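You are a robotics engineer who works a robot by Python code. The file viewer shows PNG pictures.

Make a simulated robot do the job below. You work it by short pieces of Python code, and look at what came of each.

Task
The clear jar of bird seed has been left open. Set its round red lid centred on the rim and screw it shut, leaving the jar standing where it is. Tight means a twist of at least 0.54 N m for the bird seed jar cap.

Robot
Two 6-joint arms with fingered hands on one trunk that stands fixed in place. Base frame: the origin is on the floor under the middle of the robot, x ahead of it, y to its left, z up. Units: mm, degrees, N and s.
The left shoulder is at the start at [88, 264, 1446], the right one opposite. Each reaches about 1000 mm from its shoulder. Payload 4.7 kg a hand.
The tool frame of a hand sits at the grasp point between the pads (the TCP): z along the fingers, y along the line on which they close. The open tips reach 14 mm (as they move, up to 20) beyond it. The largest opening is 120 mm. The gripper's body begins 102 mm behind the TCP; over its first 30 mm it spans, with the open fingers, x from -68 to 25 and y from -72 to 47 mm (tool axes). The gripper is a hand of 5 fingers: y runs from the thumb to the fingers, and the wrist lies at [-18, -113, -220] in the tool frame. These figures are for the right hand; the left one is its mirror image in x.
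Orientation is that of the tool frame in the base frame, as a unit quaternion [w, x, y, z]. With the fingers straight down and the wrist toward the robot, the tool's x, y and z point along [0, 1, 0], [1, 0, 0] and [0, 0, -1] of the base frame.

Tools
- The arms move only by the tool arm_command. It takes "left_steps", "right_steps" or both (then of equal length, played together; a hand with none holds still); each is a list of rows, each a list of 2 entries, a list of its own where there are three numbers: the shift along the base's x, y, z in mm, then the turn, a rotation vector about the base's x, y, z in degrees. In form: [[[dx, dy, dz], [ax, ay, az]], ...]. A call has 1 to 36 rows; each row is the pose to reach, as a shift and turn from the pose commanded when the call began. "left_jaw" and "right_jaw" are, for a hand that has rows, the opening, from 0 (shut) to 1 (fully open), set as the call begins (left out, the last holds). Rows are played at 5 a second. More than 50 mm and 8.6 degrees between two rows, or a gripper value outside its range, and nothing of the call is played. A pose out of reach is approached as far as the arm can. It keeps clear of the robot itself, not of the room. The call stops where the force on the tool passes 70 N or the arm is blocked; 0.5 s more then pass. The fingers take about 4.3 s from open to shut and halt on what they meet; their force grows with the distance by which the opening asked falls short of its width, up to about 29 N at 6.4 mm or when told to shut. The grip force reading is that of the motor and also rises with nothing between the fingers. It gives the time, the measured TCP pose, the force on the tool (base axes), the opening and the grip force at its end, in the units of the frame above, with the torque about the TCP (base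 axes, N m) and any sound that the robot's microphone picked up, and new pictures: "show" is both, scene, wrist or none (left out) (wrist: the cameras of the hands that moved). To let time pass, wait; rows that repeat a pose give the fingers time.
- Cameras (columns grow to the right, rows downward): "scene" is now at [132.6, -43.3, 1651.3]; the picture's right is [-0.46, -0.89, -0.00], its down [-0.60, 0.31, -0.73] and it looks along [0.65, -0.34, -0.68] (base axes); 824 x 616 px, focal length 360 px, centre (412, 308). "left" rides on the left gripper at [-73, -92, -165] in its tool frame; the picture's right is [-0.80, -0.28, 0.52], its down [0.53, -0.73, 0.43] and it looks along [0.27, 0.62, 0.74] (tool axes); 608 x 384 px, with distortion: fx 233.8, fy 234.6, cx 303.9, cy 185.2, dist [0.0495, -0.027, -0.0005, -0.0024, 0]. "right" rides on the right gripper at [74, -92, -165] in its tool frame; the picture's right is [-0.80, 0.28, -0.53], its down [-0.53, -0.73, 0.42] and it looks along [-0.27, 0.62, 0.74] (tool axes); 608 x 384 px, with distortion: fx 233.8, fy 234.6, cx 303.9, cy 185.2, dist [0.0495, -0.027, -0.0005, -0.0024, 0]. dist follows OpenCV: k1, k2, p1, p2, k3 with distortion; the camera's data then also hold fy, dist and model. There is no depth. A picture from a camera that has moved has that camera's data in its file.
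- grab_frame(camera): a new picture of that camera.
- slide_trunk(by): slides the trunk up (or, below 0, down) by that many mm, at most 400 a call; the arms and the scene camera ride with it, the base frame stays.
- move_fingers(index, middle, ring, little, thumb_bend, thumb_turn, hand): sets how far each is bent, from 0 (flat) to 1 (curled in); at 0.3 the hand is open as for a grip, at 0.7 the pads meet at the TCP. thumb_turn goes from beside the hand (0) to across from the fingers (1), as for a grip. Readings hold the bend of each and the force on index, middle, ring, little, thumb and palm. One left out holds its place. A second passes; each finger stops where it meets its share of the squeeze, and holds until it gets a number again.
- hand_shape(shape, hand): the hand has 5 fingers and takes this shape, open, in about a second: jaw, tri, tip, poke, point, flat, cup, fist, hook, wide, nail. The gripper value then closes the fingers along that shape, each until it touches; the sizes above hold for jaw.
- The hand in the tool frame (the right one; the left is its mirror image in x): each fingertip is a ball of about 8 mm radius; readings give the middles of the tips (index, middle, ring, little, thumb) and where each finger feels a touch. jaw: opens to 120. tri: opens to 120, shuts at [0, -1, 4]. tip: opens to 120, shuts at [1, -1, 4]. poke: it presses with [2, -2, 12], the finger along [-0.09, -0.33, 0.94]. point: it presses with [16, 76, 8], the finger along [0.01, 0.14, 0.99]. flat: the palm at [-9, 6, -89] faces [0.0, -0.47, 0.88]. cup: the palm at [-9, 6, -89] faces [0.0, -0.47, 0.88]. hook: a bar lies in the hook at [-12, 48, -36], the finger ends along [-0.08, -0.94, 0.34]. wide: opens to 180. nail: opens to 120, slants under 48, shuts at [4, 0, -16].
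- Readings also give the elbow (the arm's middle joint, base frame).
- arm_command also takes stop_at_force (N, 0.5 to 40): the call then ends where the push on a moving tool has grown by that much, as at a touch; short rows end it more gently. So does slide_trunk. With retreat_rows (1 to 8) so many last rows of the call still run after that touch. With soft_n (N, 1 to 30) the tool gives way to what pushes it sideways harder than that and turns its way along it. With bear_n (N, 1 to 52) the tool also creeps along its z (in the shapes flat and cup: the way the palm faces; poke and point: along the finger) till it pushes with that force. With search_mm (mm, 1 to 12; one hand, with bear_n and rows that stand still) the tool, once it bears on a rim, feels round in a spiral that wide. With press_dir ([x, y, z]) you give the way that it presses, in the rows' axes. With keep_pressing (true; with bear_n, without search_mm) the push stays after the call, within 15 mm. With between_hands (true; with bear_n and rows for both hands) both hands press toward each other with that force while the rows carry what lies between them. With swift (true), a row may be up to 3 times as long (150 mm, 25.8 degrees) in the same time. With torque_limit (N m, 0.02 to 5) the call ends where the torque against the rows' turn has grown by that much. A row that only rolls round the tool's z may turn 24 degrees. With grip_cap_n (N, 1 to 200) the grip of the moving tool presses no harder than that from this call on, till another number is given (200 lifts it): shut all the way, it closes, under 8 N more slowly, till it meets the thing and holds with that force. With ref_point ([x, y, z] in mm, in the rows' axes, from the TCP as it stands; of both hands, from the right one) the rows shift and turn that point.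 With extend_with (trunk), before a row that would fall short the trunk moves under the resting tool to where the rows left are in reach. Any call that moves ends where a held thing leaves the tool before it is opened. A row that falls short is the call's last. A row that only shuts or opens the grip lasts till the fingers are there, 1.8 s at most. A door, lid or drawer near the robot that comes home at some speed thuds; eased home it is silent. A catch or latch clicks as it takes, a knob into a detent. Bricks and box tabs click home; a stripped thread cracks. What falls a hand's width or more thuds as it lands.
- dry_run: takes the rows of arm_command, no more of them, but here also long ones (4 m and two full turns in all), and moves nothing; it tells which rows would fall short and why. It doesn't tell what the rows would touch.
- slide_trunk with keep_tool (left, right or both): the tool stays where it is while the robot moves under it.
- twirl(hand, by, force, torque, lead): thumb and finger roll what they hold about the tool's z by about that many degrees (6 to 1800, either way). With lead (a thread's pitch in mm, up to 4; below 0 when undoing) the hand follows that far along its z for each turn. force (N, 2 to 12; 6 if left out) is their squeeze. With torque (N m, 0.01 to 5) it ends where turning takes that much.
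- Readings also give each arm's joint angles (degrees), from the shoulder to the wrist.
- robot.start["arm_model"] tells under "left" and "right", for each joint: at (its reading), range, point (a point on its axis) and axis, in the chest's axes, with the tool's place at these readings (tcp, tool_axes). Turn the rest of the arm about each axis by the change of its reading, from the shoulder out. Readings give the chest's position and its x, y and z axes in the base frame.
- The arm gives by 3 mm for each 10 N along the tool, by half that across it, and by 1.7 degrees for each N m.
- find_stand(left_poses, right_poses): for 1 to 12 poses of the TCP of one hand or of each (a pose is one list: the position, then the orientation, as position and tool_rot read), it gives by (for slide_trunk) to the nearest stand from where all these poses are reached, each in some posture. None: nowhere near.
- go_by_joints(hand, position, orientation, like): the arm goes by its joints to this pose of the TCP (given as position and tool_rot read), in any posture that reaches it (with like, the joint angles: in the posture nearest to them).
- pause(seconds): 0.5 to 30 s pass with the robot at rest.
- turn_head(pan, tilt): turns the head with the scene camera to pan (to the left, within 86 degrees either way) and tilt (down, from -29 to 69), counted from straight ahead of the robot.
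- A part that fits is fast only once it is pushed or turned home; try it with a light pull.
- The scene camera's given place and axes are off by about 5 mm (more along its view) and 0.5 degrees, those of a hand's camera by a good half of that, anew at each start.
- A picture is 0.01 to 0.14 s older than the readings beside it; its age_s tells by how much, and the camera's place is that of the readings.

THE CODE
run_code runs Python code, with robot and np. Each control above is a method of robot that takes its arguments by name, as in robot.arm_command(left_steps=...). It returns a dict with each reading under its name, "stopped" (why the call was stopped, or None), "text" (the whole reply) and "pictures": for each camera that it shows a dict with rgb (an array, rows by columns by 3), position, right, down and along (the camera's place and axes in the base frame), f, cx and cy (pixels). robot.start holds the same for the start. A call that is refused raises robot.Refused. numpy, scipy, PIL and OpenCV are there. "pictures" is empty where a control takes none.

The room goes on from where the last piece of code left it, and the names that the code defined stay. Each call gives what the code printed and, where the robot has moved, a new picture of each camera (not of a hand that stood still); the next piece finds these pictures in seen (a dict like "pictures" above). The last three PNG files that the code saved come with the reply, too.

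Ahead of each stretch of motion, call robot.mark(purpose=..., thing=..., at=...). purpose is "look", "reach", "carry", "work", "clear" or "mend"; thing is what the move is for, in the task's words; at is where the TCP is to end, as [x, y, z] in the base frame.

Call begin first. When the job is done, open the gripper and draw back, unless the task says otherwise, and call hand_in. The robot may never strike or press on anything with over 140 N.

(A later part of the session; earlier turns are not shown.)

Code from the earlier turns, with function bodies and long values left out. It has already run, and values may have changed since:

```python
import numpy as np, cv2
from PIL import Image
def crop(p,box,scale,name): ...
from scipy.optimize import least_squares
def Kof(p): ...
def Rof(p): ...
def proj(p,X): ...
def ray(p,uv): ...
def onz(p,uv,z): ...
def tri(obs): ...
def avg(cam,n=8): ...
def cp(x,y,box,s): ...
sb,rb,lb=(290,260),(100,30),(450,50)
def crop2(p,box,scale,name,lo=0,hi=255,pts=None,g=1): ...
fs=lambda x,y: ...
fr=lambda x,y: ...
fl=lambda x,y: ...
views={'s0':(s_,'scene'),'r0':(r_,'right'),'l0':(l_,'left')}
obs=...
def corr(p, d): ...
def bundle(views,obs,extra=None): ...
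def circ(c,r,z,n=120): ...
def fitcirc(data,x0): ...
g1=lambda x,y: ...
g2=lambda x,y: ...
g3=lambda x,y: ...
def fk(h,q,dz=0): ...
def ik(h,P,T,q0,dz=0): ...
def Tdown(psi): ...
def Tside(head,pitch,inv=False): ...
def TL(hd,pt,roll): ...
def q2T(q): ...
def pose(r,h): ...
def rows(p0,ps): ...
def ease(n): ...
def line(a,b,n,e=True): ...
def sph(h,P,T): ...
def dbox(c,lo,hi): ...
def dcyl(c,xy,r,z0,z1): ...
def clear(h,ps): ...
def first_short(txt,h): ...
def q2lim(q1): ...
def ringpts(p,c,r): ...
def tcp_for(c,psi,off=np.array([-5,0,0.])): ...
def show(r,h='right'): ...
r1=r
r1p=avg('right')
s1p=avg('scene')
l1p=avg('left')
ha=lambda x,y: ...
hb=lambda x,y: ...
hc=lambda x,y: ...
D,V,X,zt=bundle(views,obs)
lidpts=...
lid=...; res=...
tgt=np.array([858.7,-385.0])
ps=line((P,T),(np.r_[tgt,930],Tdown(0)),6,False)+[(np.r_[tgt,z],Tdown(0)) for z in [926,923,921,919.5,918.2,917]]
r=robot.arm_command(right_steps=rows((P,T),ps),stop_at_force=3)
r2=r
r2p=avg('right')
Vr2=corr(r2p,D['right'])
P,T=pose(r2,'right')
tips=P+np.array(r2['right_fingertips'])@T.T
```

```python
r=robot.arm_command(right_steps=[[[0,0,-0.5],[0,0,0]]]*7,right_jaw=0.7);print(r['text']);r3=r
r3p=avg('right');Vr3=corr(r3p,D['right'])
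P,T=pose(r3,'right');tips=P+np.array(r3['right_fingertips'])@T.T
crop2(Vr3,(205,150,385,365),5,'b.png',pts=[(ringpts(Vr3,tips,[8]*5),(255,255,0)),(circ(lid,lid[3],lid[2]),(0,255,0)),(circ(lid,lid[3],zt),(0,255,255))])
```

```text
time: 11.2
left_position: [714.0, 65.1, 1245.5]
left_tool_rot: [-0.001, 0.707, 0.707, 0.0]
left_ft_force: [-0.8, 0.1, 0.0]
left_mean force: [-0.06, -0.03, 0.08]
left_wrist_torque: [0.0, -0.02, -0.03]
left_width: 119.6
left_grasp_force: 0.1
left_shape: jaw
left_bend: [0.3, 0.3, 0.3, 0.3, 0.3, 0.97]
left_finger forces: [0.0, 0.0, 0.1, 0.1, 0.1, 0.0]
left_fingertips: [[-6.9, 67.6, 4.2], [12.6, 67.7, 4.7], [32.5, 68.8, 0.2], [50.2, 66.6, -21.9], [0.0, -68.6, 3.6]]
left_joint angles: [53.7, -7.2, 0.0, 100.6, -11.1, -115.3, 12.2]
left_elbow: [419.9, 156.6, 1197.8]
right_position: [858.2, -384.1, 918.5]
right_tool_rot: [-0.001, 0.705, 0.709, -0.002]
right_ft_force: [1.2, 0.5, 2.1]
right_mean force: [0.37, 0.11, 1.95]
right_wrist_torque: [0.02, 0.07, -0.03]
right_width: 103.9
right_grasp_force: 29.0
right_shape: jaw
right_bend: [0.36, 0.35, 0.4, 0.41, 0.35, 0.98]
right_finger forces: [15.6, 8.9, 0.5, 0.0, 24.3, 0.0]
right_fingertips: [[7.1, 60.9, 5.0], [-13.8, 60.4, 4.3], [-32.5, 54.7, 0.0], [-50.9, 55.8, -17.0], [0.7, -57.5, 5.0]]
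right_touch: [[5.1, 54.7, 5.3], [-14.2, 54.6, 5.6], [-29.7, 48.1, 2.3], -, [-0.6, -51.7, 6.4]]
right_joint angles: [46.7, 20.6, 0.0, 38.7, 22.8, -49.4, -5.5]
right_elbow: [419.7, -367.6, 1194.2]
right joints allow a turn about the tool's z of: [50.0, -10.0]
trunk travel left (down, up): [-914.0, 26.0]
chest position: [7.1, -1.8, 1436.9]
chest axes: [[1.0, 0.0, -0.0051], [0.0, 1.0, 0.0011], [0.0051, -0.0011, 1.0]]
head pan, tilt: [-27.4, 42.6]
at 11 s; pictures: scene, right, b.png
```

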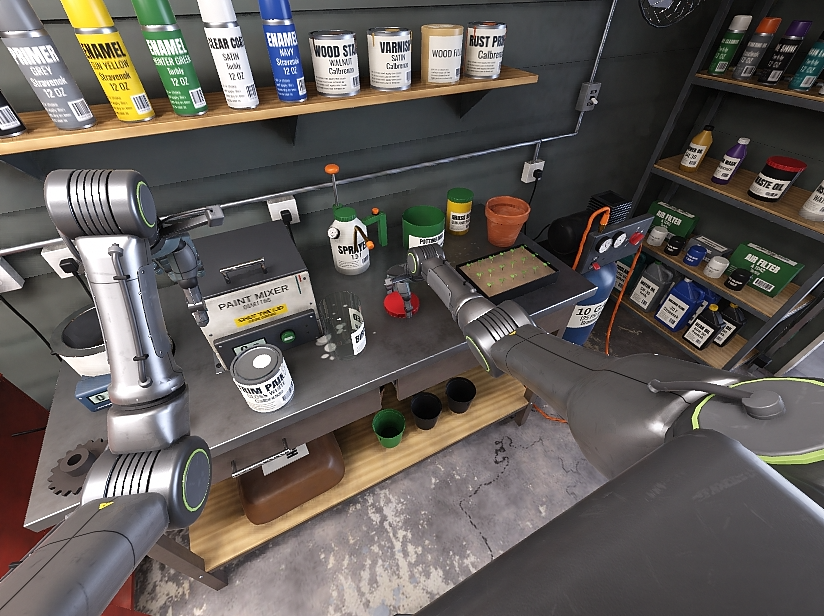

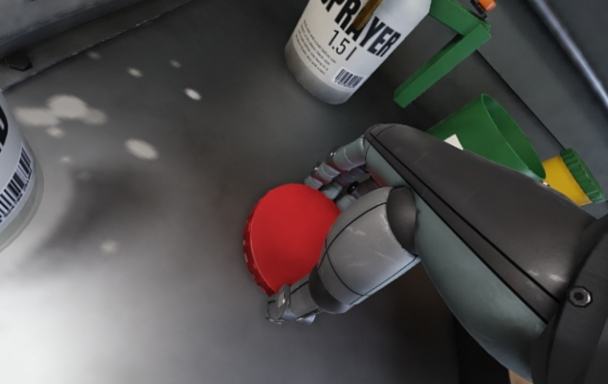

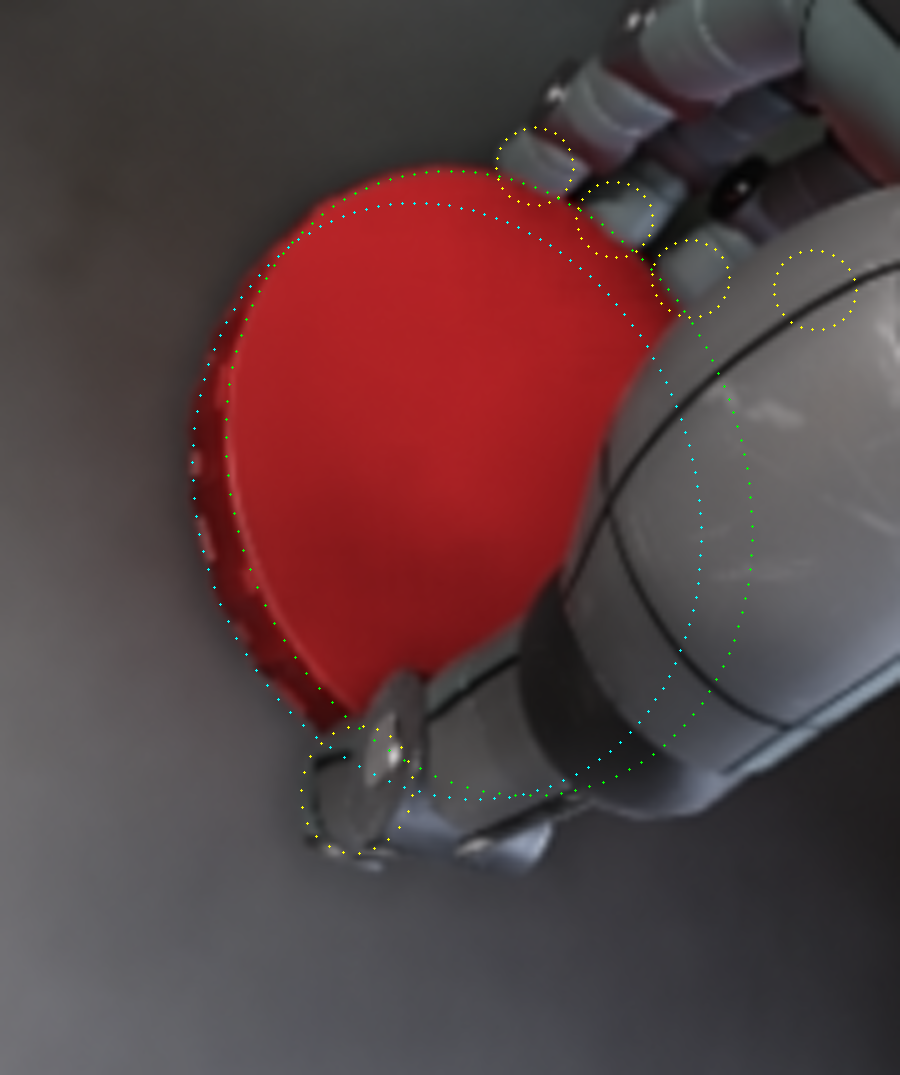

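```python
def touchc(r,R=None):
    t=np.array([q for q in r['right_touch'] if isinstance(q,(list,tuple,np.ndarray))],float)
    s=least_squares(lambda x:np.hypot(t[:,0]-x[0],t[:,1]-x[1])-(R or x[2]),[0,0,53]);return s.x,s.fun
print(touchc(r3))
rimdata=lambda:[(V['s0'],[g1(*q) for q in [(430,163),(495,173),(527,185),(320,182),(230,235),(385,442),(595,260)]]),
 (V['r0'],[g2(*q) for q in [(515,167),(615,240),(240,108),(150,140),(110,200),(320,445),(365,465),(235,392),(400,128)]]),
 (V['l0'],[g3(*q) for q in [(825,380),(800,437),(100,380),(800,262),(150,262),(484,127)]])]
x,res=fitcirc(rimdata(),[770,-200,1060,50]);print(x);jc=x[:2]
def bez(c,n):
    from math import comb
    c=np.array(c,float);k=len(c)-1;u=np.linspace(0,1,400)
    B=sum(np.outer(comb(k,i)*u**i*(1-u)**(k-i),c[i]) for i in range(k+1))
    s=np.r_[0,np.cumsum(np.linalg.norm(np.diff(B,axis=0),axis=1))]
    return np.array([np.interp(ease(n)*s[-1],s,B[:,j]) for j in range(3)]).T
P,T=pose(r3,'right')
end=tcp_for([jc[0],jc[1],1094],0,np.array([-4,1.8,0]))[0]
ps=[(p,T) for p in bez([P,[850,-386,1010],[770,-400,1090],[775,-330,1150],[end[0],end[1]-20,1120],end],16)]
print(np.array([p[0] for p in ps]).round());cl=clear('right',ps);print(cl)
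print('lid-jar',[(round(np.hypot(*(p[0][:2]+[1.8,-4]-jc))-104),round(p[0][2]-18-1062)) for p in ps])
assert cl['nozzle']>15 and cl['mixer']>12 and cl['jar']>10
robot.mark(purpose='carry',thing='red lid',at=[float(end[0]),float(end[1]),1070])
r=robot.arm_command(right_steps=rows((P,T),ps));show(r);print(r['right_touch'],touchc(r));r4=r
```

```text
(array([-2.95,  1.86, 53.6 ]), array([-0.15,  0.32, -0.18,  0.01]))
[ 775.6 -186.1 1062.    48.7]
[[ 857. -384.  930.]
 [ 853. -385.  946.]
 [ 847. -385.  966.]
 [ 839. -385.  988.]
 [ 829. -383. 1012.]
 [ 817. -378. 1036.]
 [ 804. -368. 1061.]
 [ 793. -352. 1084.]
 [ 785. -329. 1101.]
 [ 779. -302. 1112.]
 [ 776. -275. 1117.]
 [ 775. -249. 1117.]
 [ 774. -225. 1114.]
 [ 774. -206. 1108.]
 [ 774. -191. 1101.]
 [ 774. -182. 1094.]]
{'bench': 14, 'mixer': 21, 'handle': 93, 'panel': 72, 'button': 125, 'can': 162, 'jar': 23, 'nozzle': 29}
lid-jar [(115, -150), (114, -134), (112, -114), (109, -92), (105, -68), (97, -44), (85, -19), (67, 4), (43, 21), (16, 32), (-11, 37), (-37, 37), (-61, 34), (-80, 28), (-95, 21), (-104, 14)]
t 15.5 stopped None
  position [774.5, -182.4, 1094.3]
  tool_rot [-0.002, 0.706, 0.708, 0.0]
  ft_force [-0.5, -0.4, -0.4]
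  wrist_torque [-0.03, -0.03, -0.02]
  width 103.9
  grasp_force 28.8
  finger forces [15.7, 8.5, 0.3, 0.0, 23.9, 0.1]
  fingertips [[7.1, 60.9, 5.0], [-12.6, 61.0, 4.4], [-32.5, 54.7, 0.0], [-50.9, 55.8, -17.0], [0.7, -57.5, 5.0]]
  joint angles [41.9, 5.0, 0.0, 89.0, 1.5, -92.4, 11.3]
[[6.1, 55.7, 4.3], [-13.2, 55.2, 5.0], [-29.1, 47.5, 1.8], None, [-0.6, -50.3, 5.8]] (array([-0.23,  3.01, 53.3 ]), array([-0.23,  0.48, -0.26,  0.01]))
at 16 s; pictures: scene, right
```

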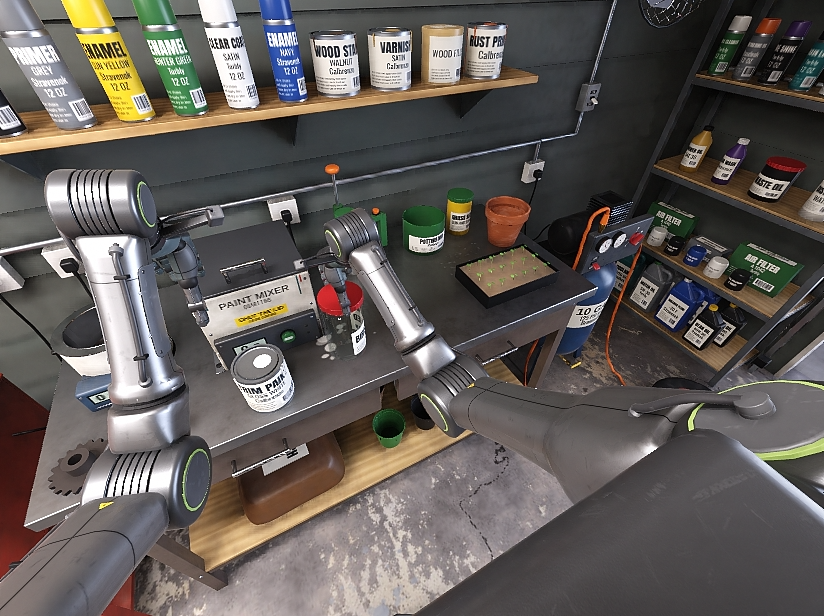

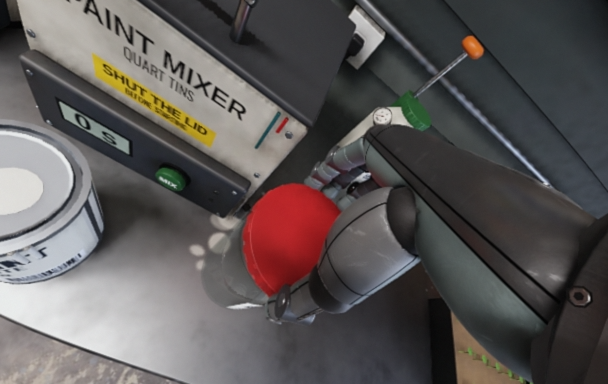

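```python
r4p=avg('right');s4p=avg('scene');l4p=avg('left')
crop2(r4p,(185,165,355,325),7,'a.png',20,190)
crop2(s4p,(300,265,390,375),10,'b.png',20,190)
crop2(l4p,(460,60,608,230),7,'c.png',20,190)
```

```text
at 16 s; pictures: a.png, b.png, c.png
```

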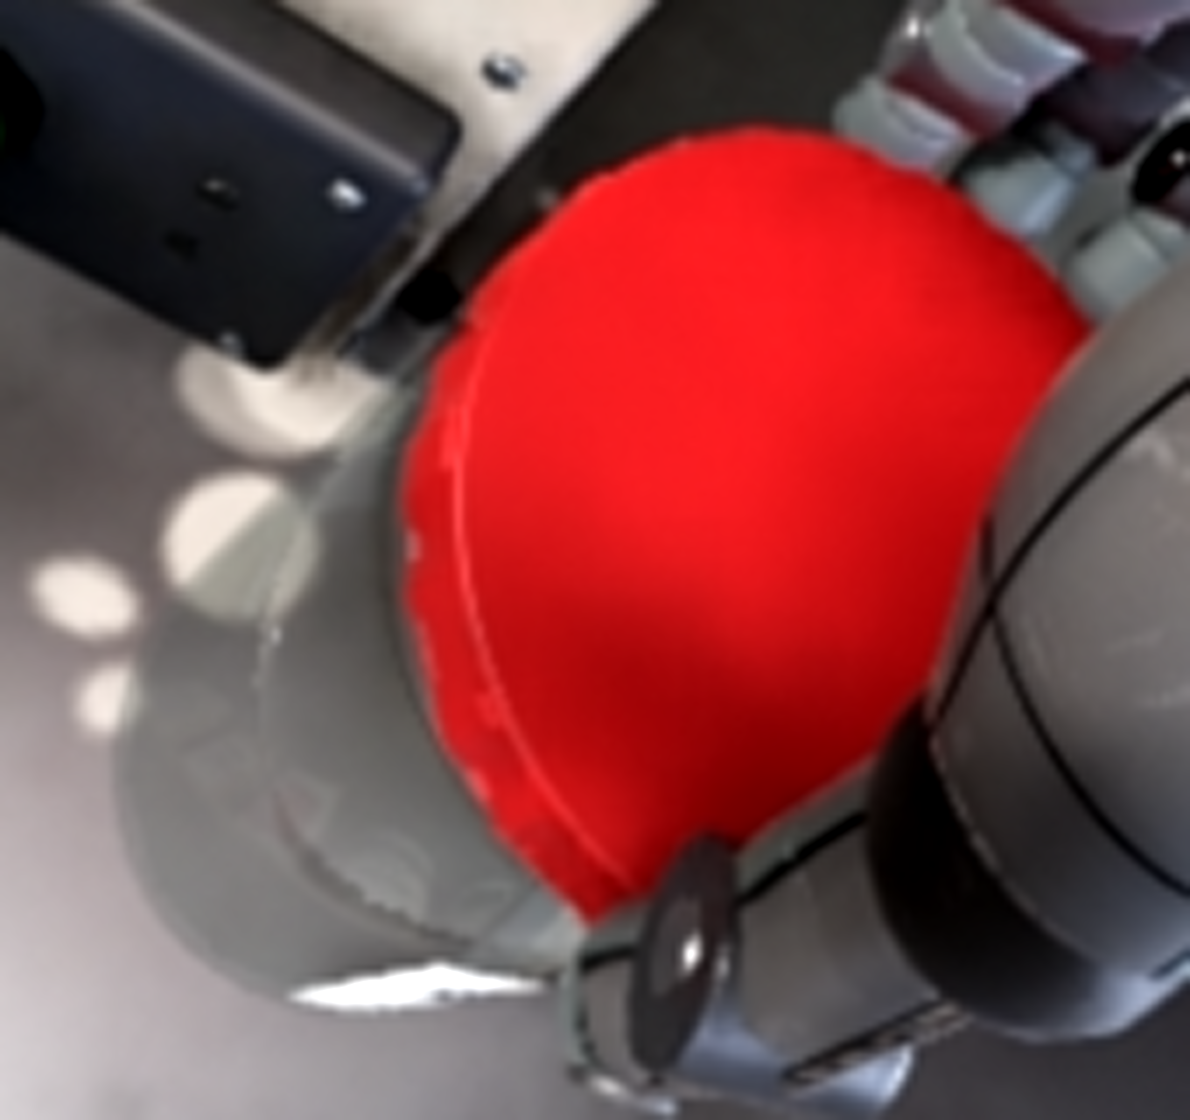

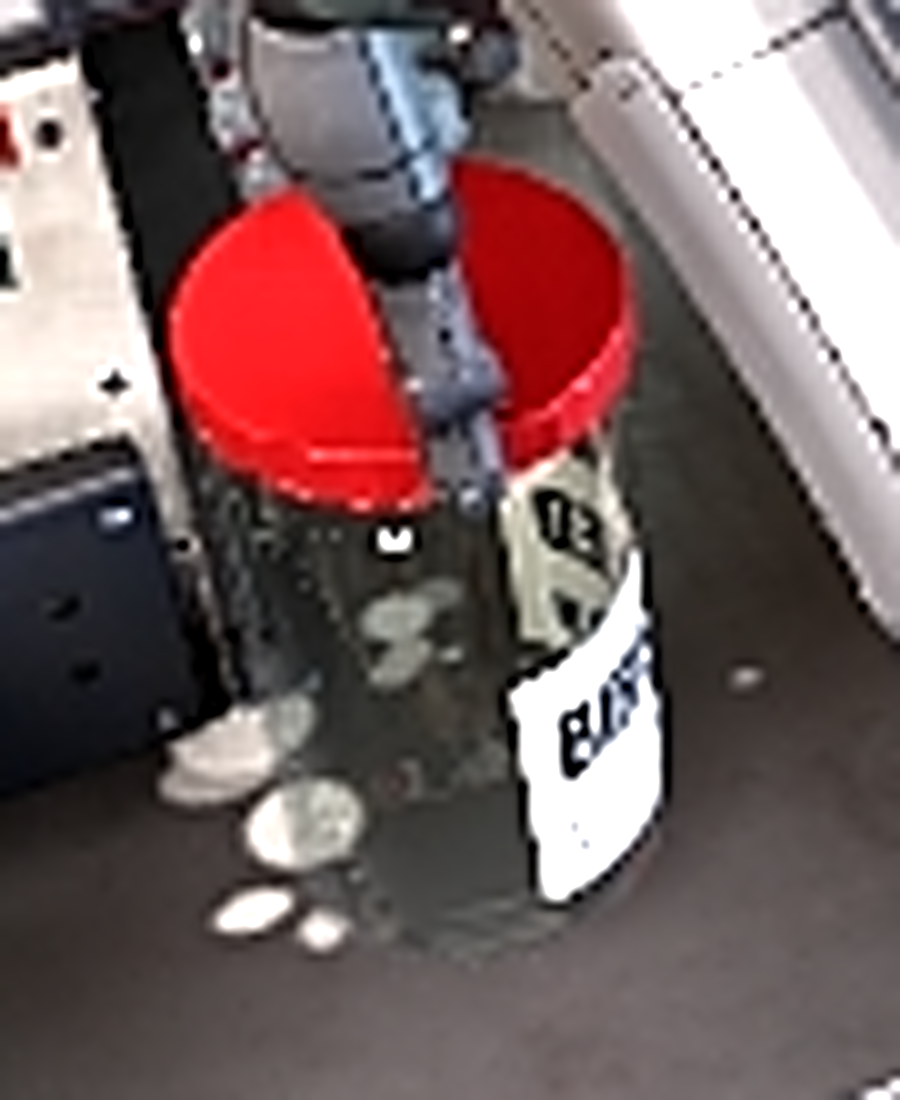

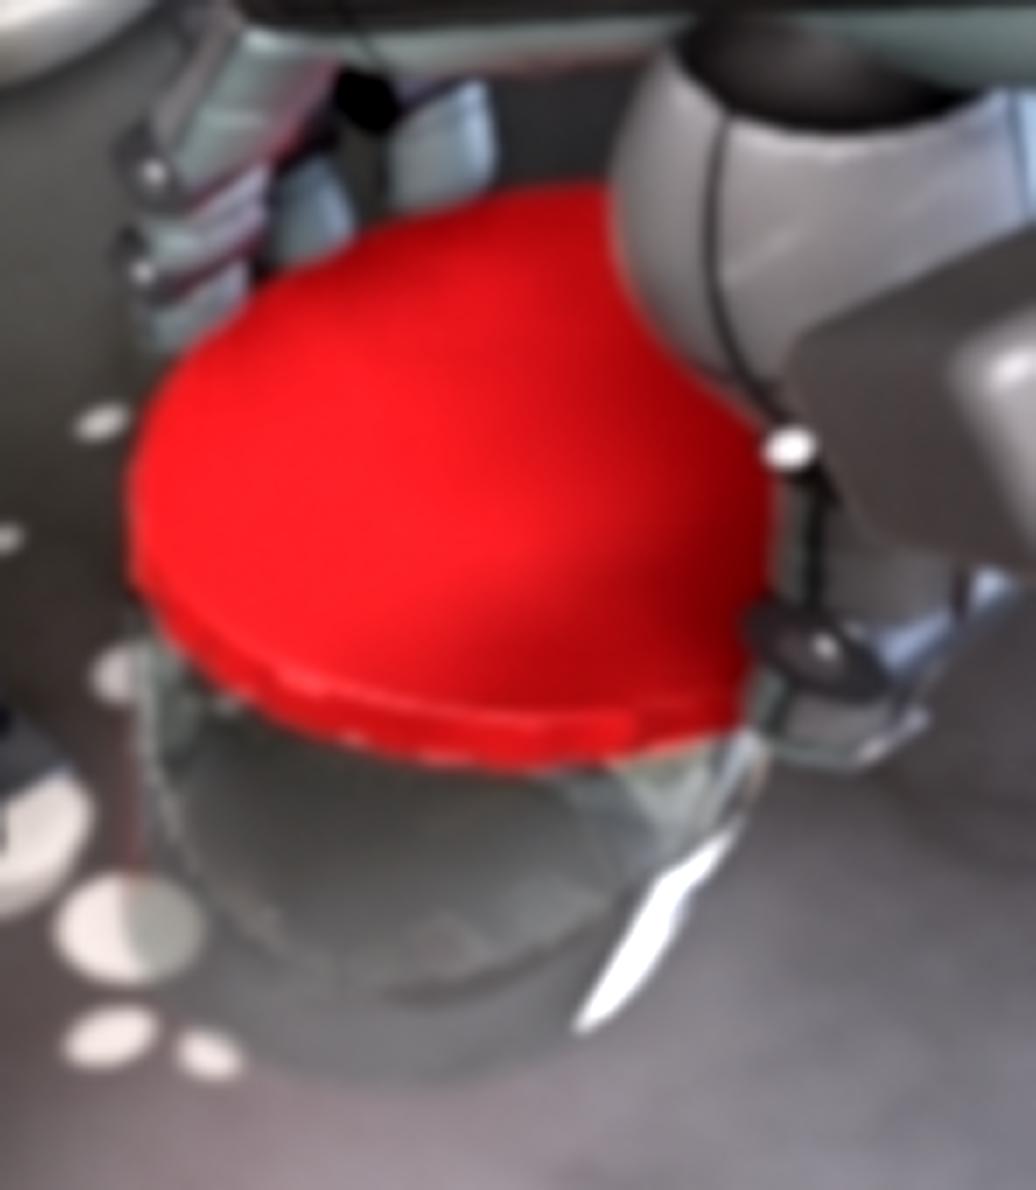

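```python
ka=lambda x,y:cp(x,y,(185,165),7);kb=lambda x,y:cp(x,y,(300,265),10);kc=lambda x,y:cp(x,y,(460,60),7)
def reg(p,cam,o):
    p0=corr(p,D[cam]);Xs=np.array([X[k] for k in o]);uv=np.array(list(o.values()))
    s=least_squares(lambda d:np.r_[((proj(corr(p0,d),Xs)-uv)/.3).ravel(),d/[.3,.3,.3,1,1,1]],np.zeros(6))
    print(cam,s.x,(s.fun[:-6]*.3).round(1));return corr(p0,s.x)
Vr=reg(r4p,'right',{'scr2':ka(503,72),'scr3':ka(343,192),'sp3':ka(241,546),'sp5':ka(85,597),'sp4':ka(108,702),'scr1':(288.3,135),'gauge':(381.5,115.5)})
Vs=reg(s4p,'scene',{'scr1':kb(50,132),'scr2':kb(113,383),'scr3':kb(116,514),'sp3':kb(305,824),'sp5':kb(254,910),'sp4':kb(322,929),'sp6':kb(745,677)})
Vl=reg(l4p,'left',{'sp1':kc(101,422),'sp3':kc(130,929),'sp5':kc(111,1037),'sp4':kc(210,1054)})
lt=[(Vr,[ka(*q) for q in [(760,127),(620,168),(457,500),(470,620),(530,775),(610,872),(900,165),(1040,262),(475,370)]]),
(Vs,[kb(*q) for q in [(172,320),(230,225),(480,160),(580,200),(350,456),(580,370),(245,425),(628,280)]]),
(Vl,[kc(*q) for q in [(130,490),(200,345),(380,228),(570,182),(300,680),(450,715),(600,712)]])]
l4,res=fitcirc(lt,[775,-186,1094,53]);print('lid top',l4,res)
lbm=[(Vr,[ka(*q) for q in [(399,500),(415,645),(470,785),(560,895)]]),(Vs,[kb(*q) for q in [(370,510),(290,495),(220,460),(560,450),(610,410)]]),(Vl,[kc(*q) for q in [(510,772),(350,745),(235,700),(650,757)]])]
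print('lid bottom',fitcirc(lbm,[775,-186,1078,53]))
# jar silhouette: rays tangent to the wall
sil=[(Vr,[ka(*q) for q in [(185,590),(280,495),(340,440),(390,390),(250,985)][:4]]),(Vl,[kc(*q) for q in [(128,900),(133,680),(765,790)]]),
(V['r0'],[g2(*q) for q in [(108,300),(120,500),(688,360)]]),(V['r1'],[ha(*q) for q in [(100,160),(50,65),(150,245)]])]
def tang(x):
    o=[]
    for p,uv in sil:
        d=ray(p,uv)[:,:2];d/=np.linalg.norm(d,axis=1,keepdims=True);v=x[:2]-p['position'][:2]
        o+=list(abs(d[:,0]*v[1]-d[:,1]*v[0])-x[2])
    return np.array(o)
s=least_squares(tang,[775,-186,50]);print('sil',s.x,s.fun)
Q=onz(Vr,[ka(*q) for q in [(115,780),(140,880),(200,955),(280,998)]],zt);print('base',np.hypot(*(Q[:,:2]-jc).T))
P,T=pose(r4,'right');print('lid in tool',T.T@(l4[:3]-P))
pts=[(circ(jc,49.5,1062),(0,255,255)),(circ(jc,49.5,zt),(0,255,0)),(circ(l4,l4[3],l4[2]),(255,255,0))]
crop2(Vr,(185,165,355,325),7,'a.png',20,190,pts)
crop2(Vl,(460,60,608,230),6,'c.png',20,190,pts)
```

```text
right [-0.21  0.23  0.22 -1.64  1.02 -0.01] [-0.7  0.2  0.6  0.3  0.1 -0.3 -0.3  0.3  0.2 -0.4 -0.2 -0.1  0.3  0.1]
scene [-0.   -0.01 -0.   -0.03  0.05 -0.  ] [-0.   0.1  0.   0.   0.1 -0.  -0.1 -0.1 -0.1  0.1  0.   0.   0.1 -0. ]
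left [-0.04 -0.01 -0.07 -0.01  0.   -0.06] [-0.   0.  -0.1 -0.2  0.1  0.1  0.   0. ]
lid top [ 774.6 -189.2 1092.5   52.8] [ 0.5 -0.  -0.4 -0.1  0.3 -0.  -0.7  0.1 -0.5 -0.1 -0.7  0.3  0.   1.1 -1.5 -0.5  0.4  0.7 -0.7 -0.2  1.   0.7  0.4 -0.3]
lid bottom (array([ 775.8, -189.2, 1074.8,   53.4]), array([ 0.2, -0.3, -0.2, -0.3,  0.6, -0.3,  0.2, -1. ,  0.6,  0.6, -0.6, -0.1,  0.4]))
sil [ 774.94 -186.66   49.59] [-0.37  0.02 -0.37 -0.2  -0.22  0.27  0.37 -0.02  0.46 -1.89  0.57  0.2   1.18]
base [48.06 47.79 47.67 48.21]
lid in tool [-6.81  0.09  1.78]
at 16 s; pictures: a.png, c.png
```

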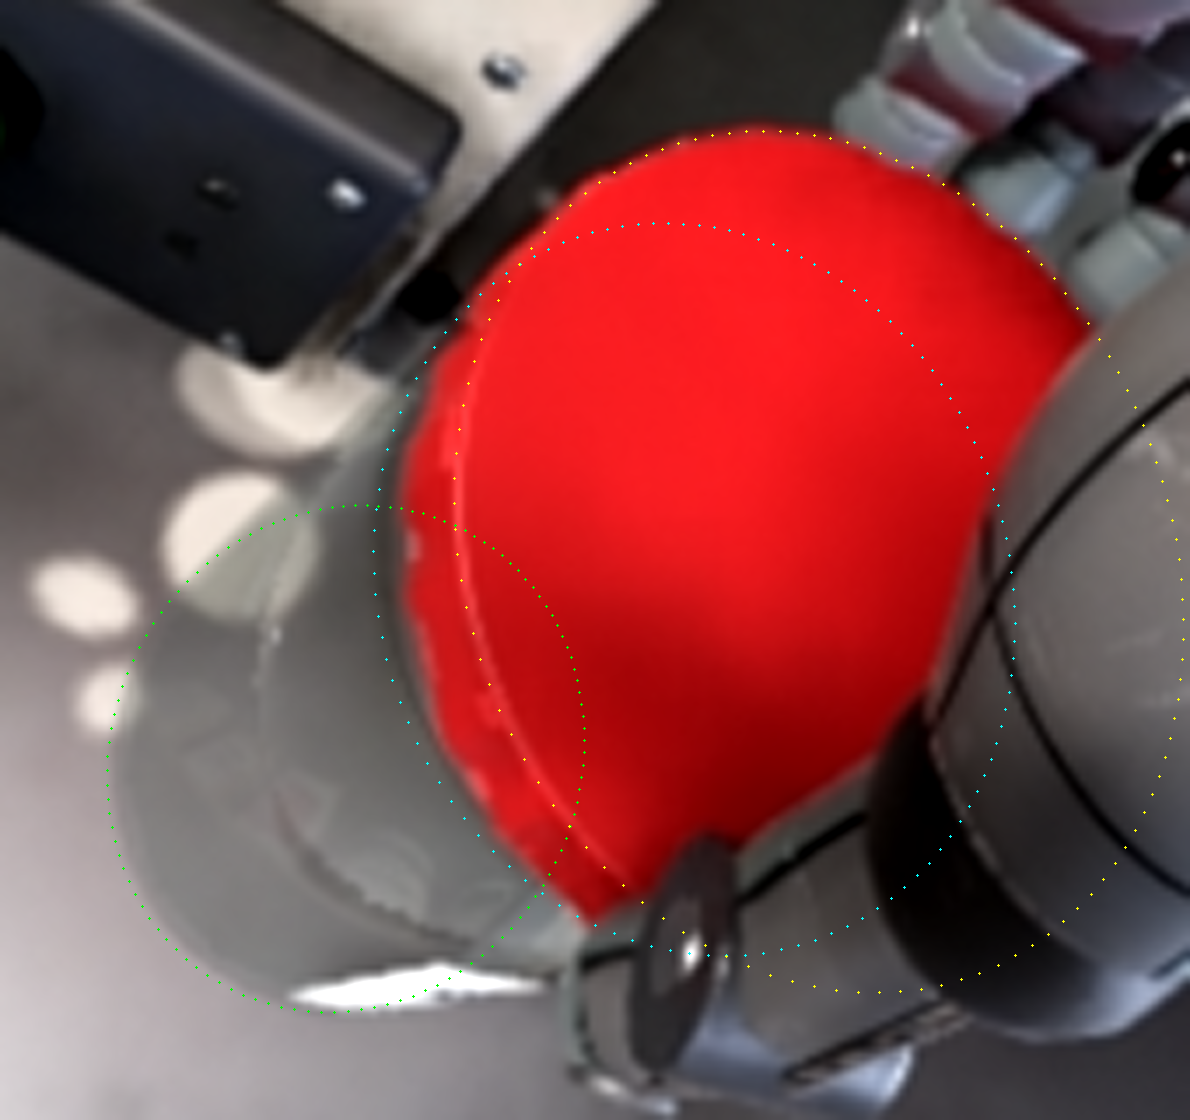

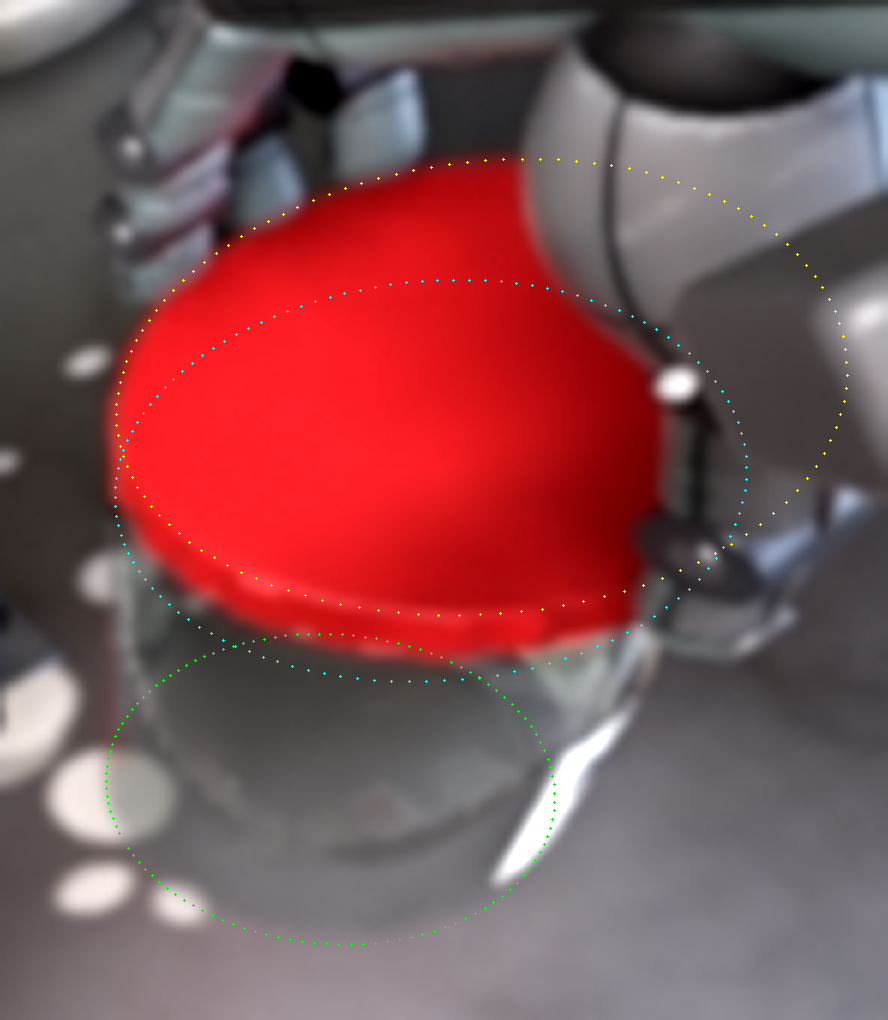

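```python
st=[[[0.1,1.6,-3],[0,0,0]],[[0.2,2.8,-6],[0,0,0]],[[0.2,2.8,-9],[0,0,0]]]+[[[0.2,2.8,-z],[0,0,0]] for z in np.arange(11,31,1.6)]
r=robot.arm_command(right_steps=st,stop_at_force=4);print(r['text']);r5=r
def look(n=4):
    a,b,c=avg('right',n),avg('scene',n),avg('left',n)
    crop2(a,(185,165,355,335),5,'a.png',10,210);crop2(b,(295,265,395,375),8,'b.png',10,210);crop2(c,(460,60,608,230),5,'c.png',10,210)
    ims=[Image.open(k+'.png').convert('RGB') for k in 'abc'];W=sum(i.width for i in ims);o=Image.new('RGB',(W,880));x=0
    for i in ims:o.paste(i,(x,0));x+=i.width
    import os
    for k in 'abc':os.remove(k+'.png')
    o.resize((W*3//4,660),Image.LANCZOS).save('all.png');return a,b,c
v5=look()
```

```text
time: 19.2
left_position: [714.2, 65.6, 1245.2]
left_tool_rot: [-0.002, 0.706, 0.708, -0.001]
left_ft_force: [0.1, 0.1, -0.2]
left_wrist_torque: [0.0, 0.01, 0.03]
left_width: 119.6
left_grasp_force: 0.0
left_shape: jaw
left_bend: [0.3, 0.3, 0.3, 0.3, 0.3, 0.97]
left_finger forces: [0.0, 0.0, 0.0, 0.0, 0.0, 0.1]
left_fingertips: [[-6.9, 67.6, 4.2], [12.6, 67.7, 4.7], [32.5, 68.8, 0.2], [50.2, 66.6, -21.9], [0.0, -68.6, 3.6]]
left_joint angles: [53.7, -7.3, 0.0, 100.5, -11.1, -115.2, 12.2]
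left_elbow: [421.6, 155.6, 1198.5]
right_position: [776.2, -179.5, 1069.6]
right_tool_rot: [-0.003, 0.707, 0.708, -0.002]
right_ft_force: [0.5, 0.4, 1.0]
right_wrist_torque: [-0.02, 0.1, -0.02]
right_width: 104.0
right_grasp_force: 29.0
right_shape: jaw
right_bend: [0.36, 0.36, 0.4, 0.41, 0.35, 0.98]
right_finger forces: [15.5, 8.3, 0.3, 0.0, 24.1, 0.0]
right_fingertips: [[7.1, 60.9, 5.0], [-12.6, 61.0, 4.4], [-32.5, 54.7, 0.0], [-50.9, 55.8, -17.0], [0.7, -57.5, 5.0]]
right_touch: [[6.1, 54.2, 5.3], [-13.4, 54.0, 4.9], -, -, [0.2, -50.8, 6.1]]
right_joint angles: [40.5, 4.0, 0.0, 86.9, 0.6, -89.1, 11.0]
right_elbow: [377.5, -257.2, 1132.6]
right joints allow a turn about the tool's z of: [110.0, -110.0]
trunk travel left (down, up): [-914.0, 26.0]
chest position: [7.5, -0.8, 1437.0]
chest axes: [[1.0, 0.0, -0.005], [0.0, 1.0, 0.0005], [0.005, -0.0005, 1.0]]
head pan, tilt: [-27.4, 42.6]
stopped in row 16 (right hand): the force on the tool changed by as much as was asked; the commanded pose now lies on the row's line, as far along as the tool got
at 19 s; pictures: scene, right, all.png
```

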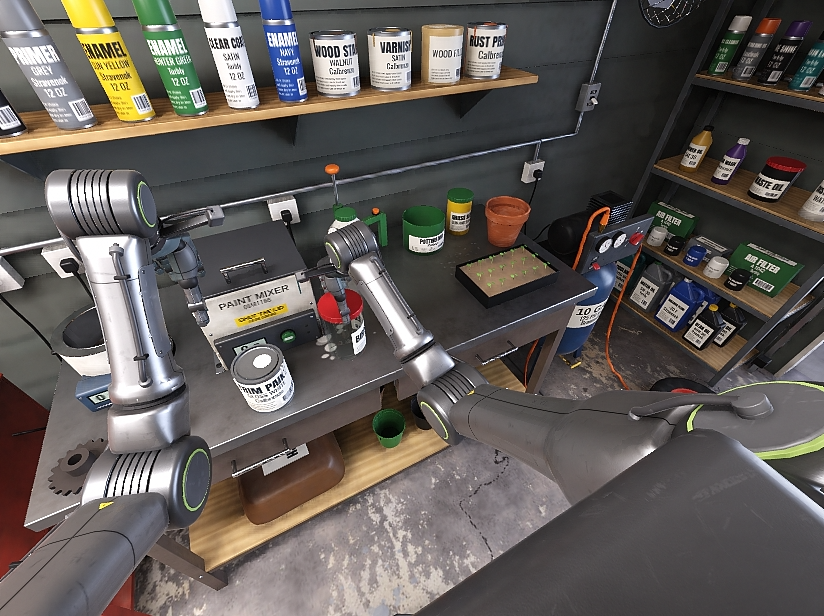

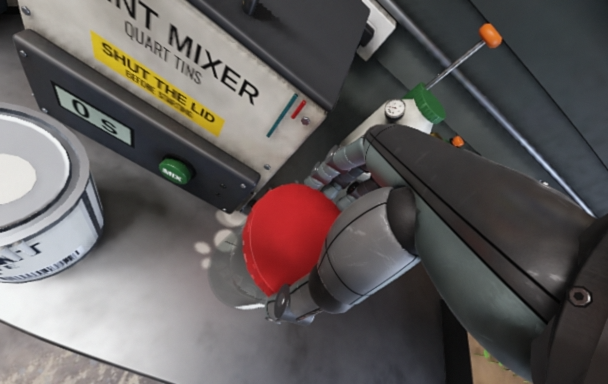

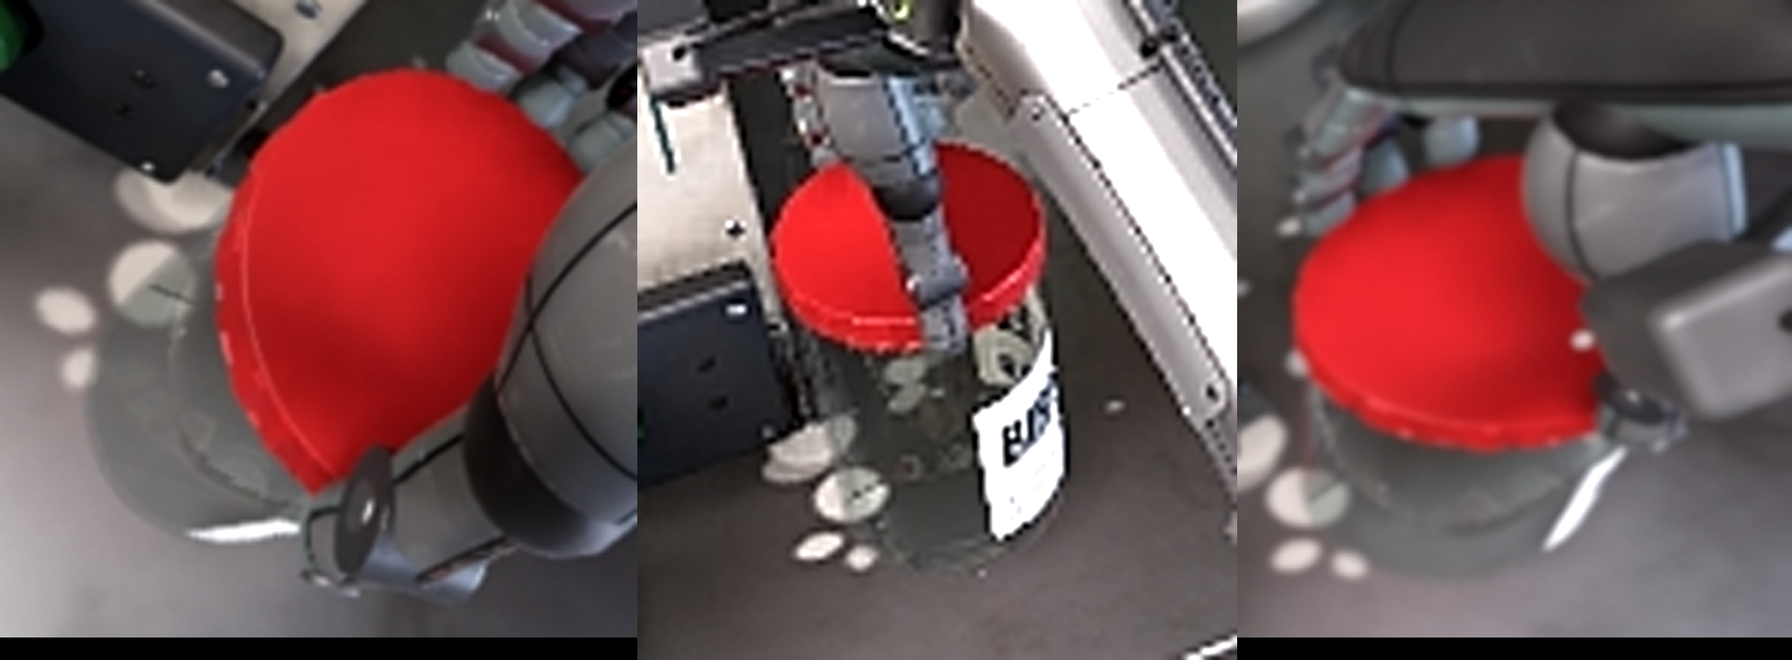

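```python
OFF=np.array([-5.5,1.3,0])
def yaw(r):
    T=pose(r,'right')[1];return np.degrees(np.arctan2(T[1,1],T[0,1]))
def refp(r): return [float(v) for v in pose(r,'right')[1]@OFF]
def rep(r):
    show(r);P,T=pose(r,'right');print('  yaw',yaw(r).round(1),'centre',(P+T@OFF).round(1),'mean',r.get('right_mean force'),'touch',r.get('right_touch'))
    print('  ',r['text'].split('head pan, tilt')[1][16:])
robot.mark(purpose='work',thing='red lid',at=[782,-184,1068])
st=[[[0,0,0],[0,0,-float(a)]] for a in [0,0,2]+list(range(6,91,6))]
r=robot.arm_command(right_steps=st,ref_point=refp(r5),bear_n=14,torque_limit=0.4);rep(r);r6=r
v6=look()
```

```text
t 23.4 stopped None
  position [781.2, -182.0, 1066.5]
  tool_rot [-0.003, 1.0, 0.002, 0.0]
  ft_force [-3.9, 1.9, 13.9]
  wrist_torque [0.18, 0.0, 0.13]
  width 101.2
  grasp_force 28.7
  finger forces [13.6, 8.2, 1.2, 0.0, 25.6, 0.0]
  fingertips [[6.9, 58.1, 5.6], [-14.0, 59.3, 5.4], [-33.2, 53.2, 0.0], [-50.9, 55.8, -17.0], [-0.6, -59.8, 3.6]]
  joint angles [59.9, -3.1, 0.0, 48.4, -31.2, -112.7, 96.4]
  yaw -89.8 centre [ 775.7 -183.3 1066.5] mean None touch [[6.4, 52.9, 5.4], [-12.8, 52.8, 4.7], [-30.0, 47.1, 1.5], None, [-0.9, -53.1, 5.2]]
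at 23 s; pictures: scene, right, all.png
```

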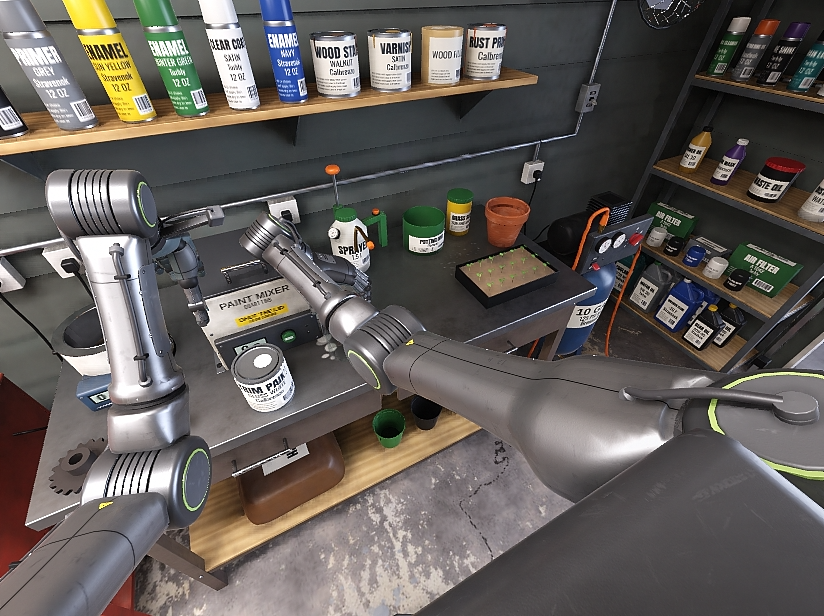

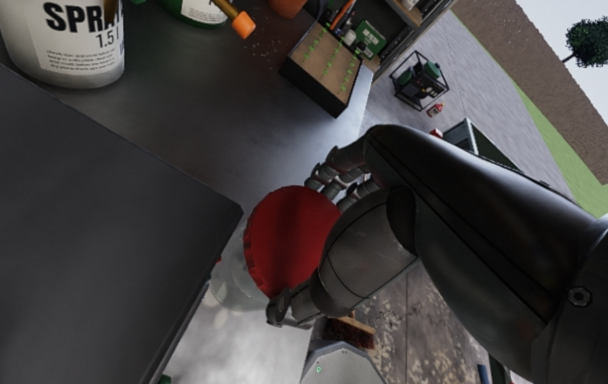

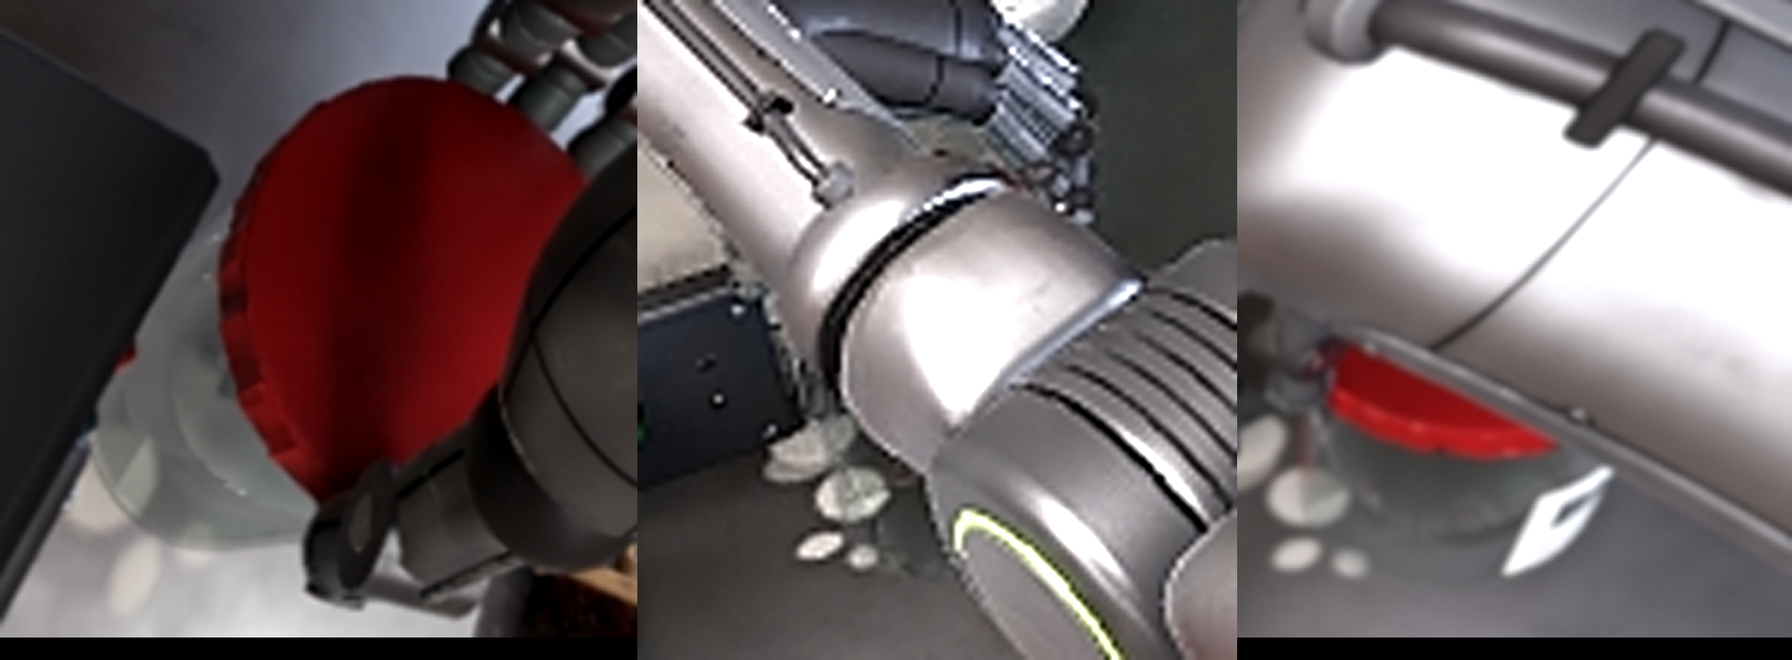

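```python
for nm,v in (('a',v5),('b',v6)):
    p=dict(Vl);p['f32']=v[2]['f32']
    crop2(p,(465,130,590,230),9,nm+'.png',20,200,[(circ((775.2,-186.4),49.5,zt),(0,255,0)),(circ((775.2,-186.4),50,924.5,72),(255,0,0)),(np.array([X['sp3'],X['sp4'],X['sp5']]),(0,0,255))])
print(r6['text'])
```

```text
time: 23.4
left_position: [711.9, 66.9, 1245.8]
left_tool_rot: [-0.001, 0.707, 0.707, -0.001]
left_ft_force: [0.2, -0.4, 0.1]
left_wrist_torque: [-0.01, 0.0, 0.04]
left_width: 119.6
left_grasp_force: 0.1
left_shape: jaw
left_bend: [0.3, 0.3, 0.3, 0.3, 0.3, 0.97]
left_finger forces: [0.1, 0.0, 0.0, 0.1, 0.0, 0.0]
left_fingertips: [[-6.9, 67.6, 4.2], [12.6, 67.7, 4.7], [32.5, 68.8, 0.2], [50.2, 66.6, -21.9], [0.0, -68.6, 3.6]]
left_joint angles: [53.8, -7.2, 0.0, 100.3, -11.1, -115.1, 12.2]
left_elbow: [420.4, 154.6, 1199.2]
right_position: [781.2, -182.0, 1066.5]
right_tool_rot: [-0.003, 1.0, 0.002, 0.0]
right_ft_force: [-3.9, 1.9, 13.9]
right_wrist_torque: [0.18, 0.0, 0.13]
right_width: 101.2
right_grasp_force: 28.7
right_shape: jaw
right_bend: [0.37, 0.36, 0.41, 0.41, 0.37, 0.99]
right_finger forces: [13.6, 8.2, 1.2, 0.0, 25.6, 0.0]
right_fingertips: [[6.9, 58.1, 5.6], [-14.0, 59.3, 5.4], [-33.2, 53.2, 0.0], [-50.9, 55.8, -17.0], [-0.6, -59.8, 3.6]]
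right_touch: [[6.4, 52.9, 5.4], [-12.8, 52.8, 4.7], [-30.0, 47.1, 1.5], -, [-0.9, -53.1, 5.2]]
right_joint angles: [59.9, -3.1, 0.0, 48.4, -31.2, -112.7, 96.4]
right_elbow: [453.7, -176.5, 1242.3]
right joints allow a turn about the tool's z of: [20.0, -190.0]
trunk travel left (down, up): [-914.0, 26.0]
chest position: [4.3, -0.7, 1437.4]
chest axes: [[1.0, 0.0, -0.0032], [0.0, 1.0, -0.0006], [0.0032, 0.0006, 1.0]]
head pan, tilt: [-27.4, 42.6]
at 23 s; pictures: a.png, b.png
```

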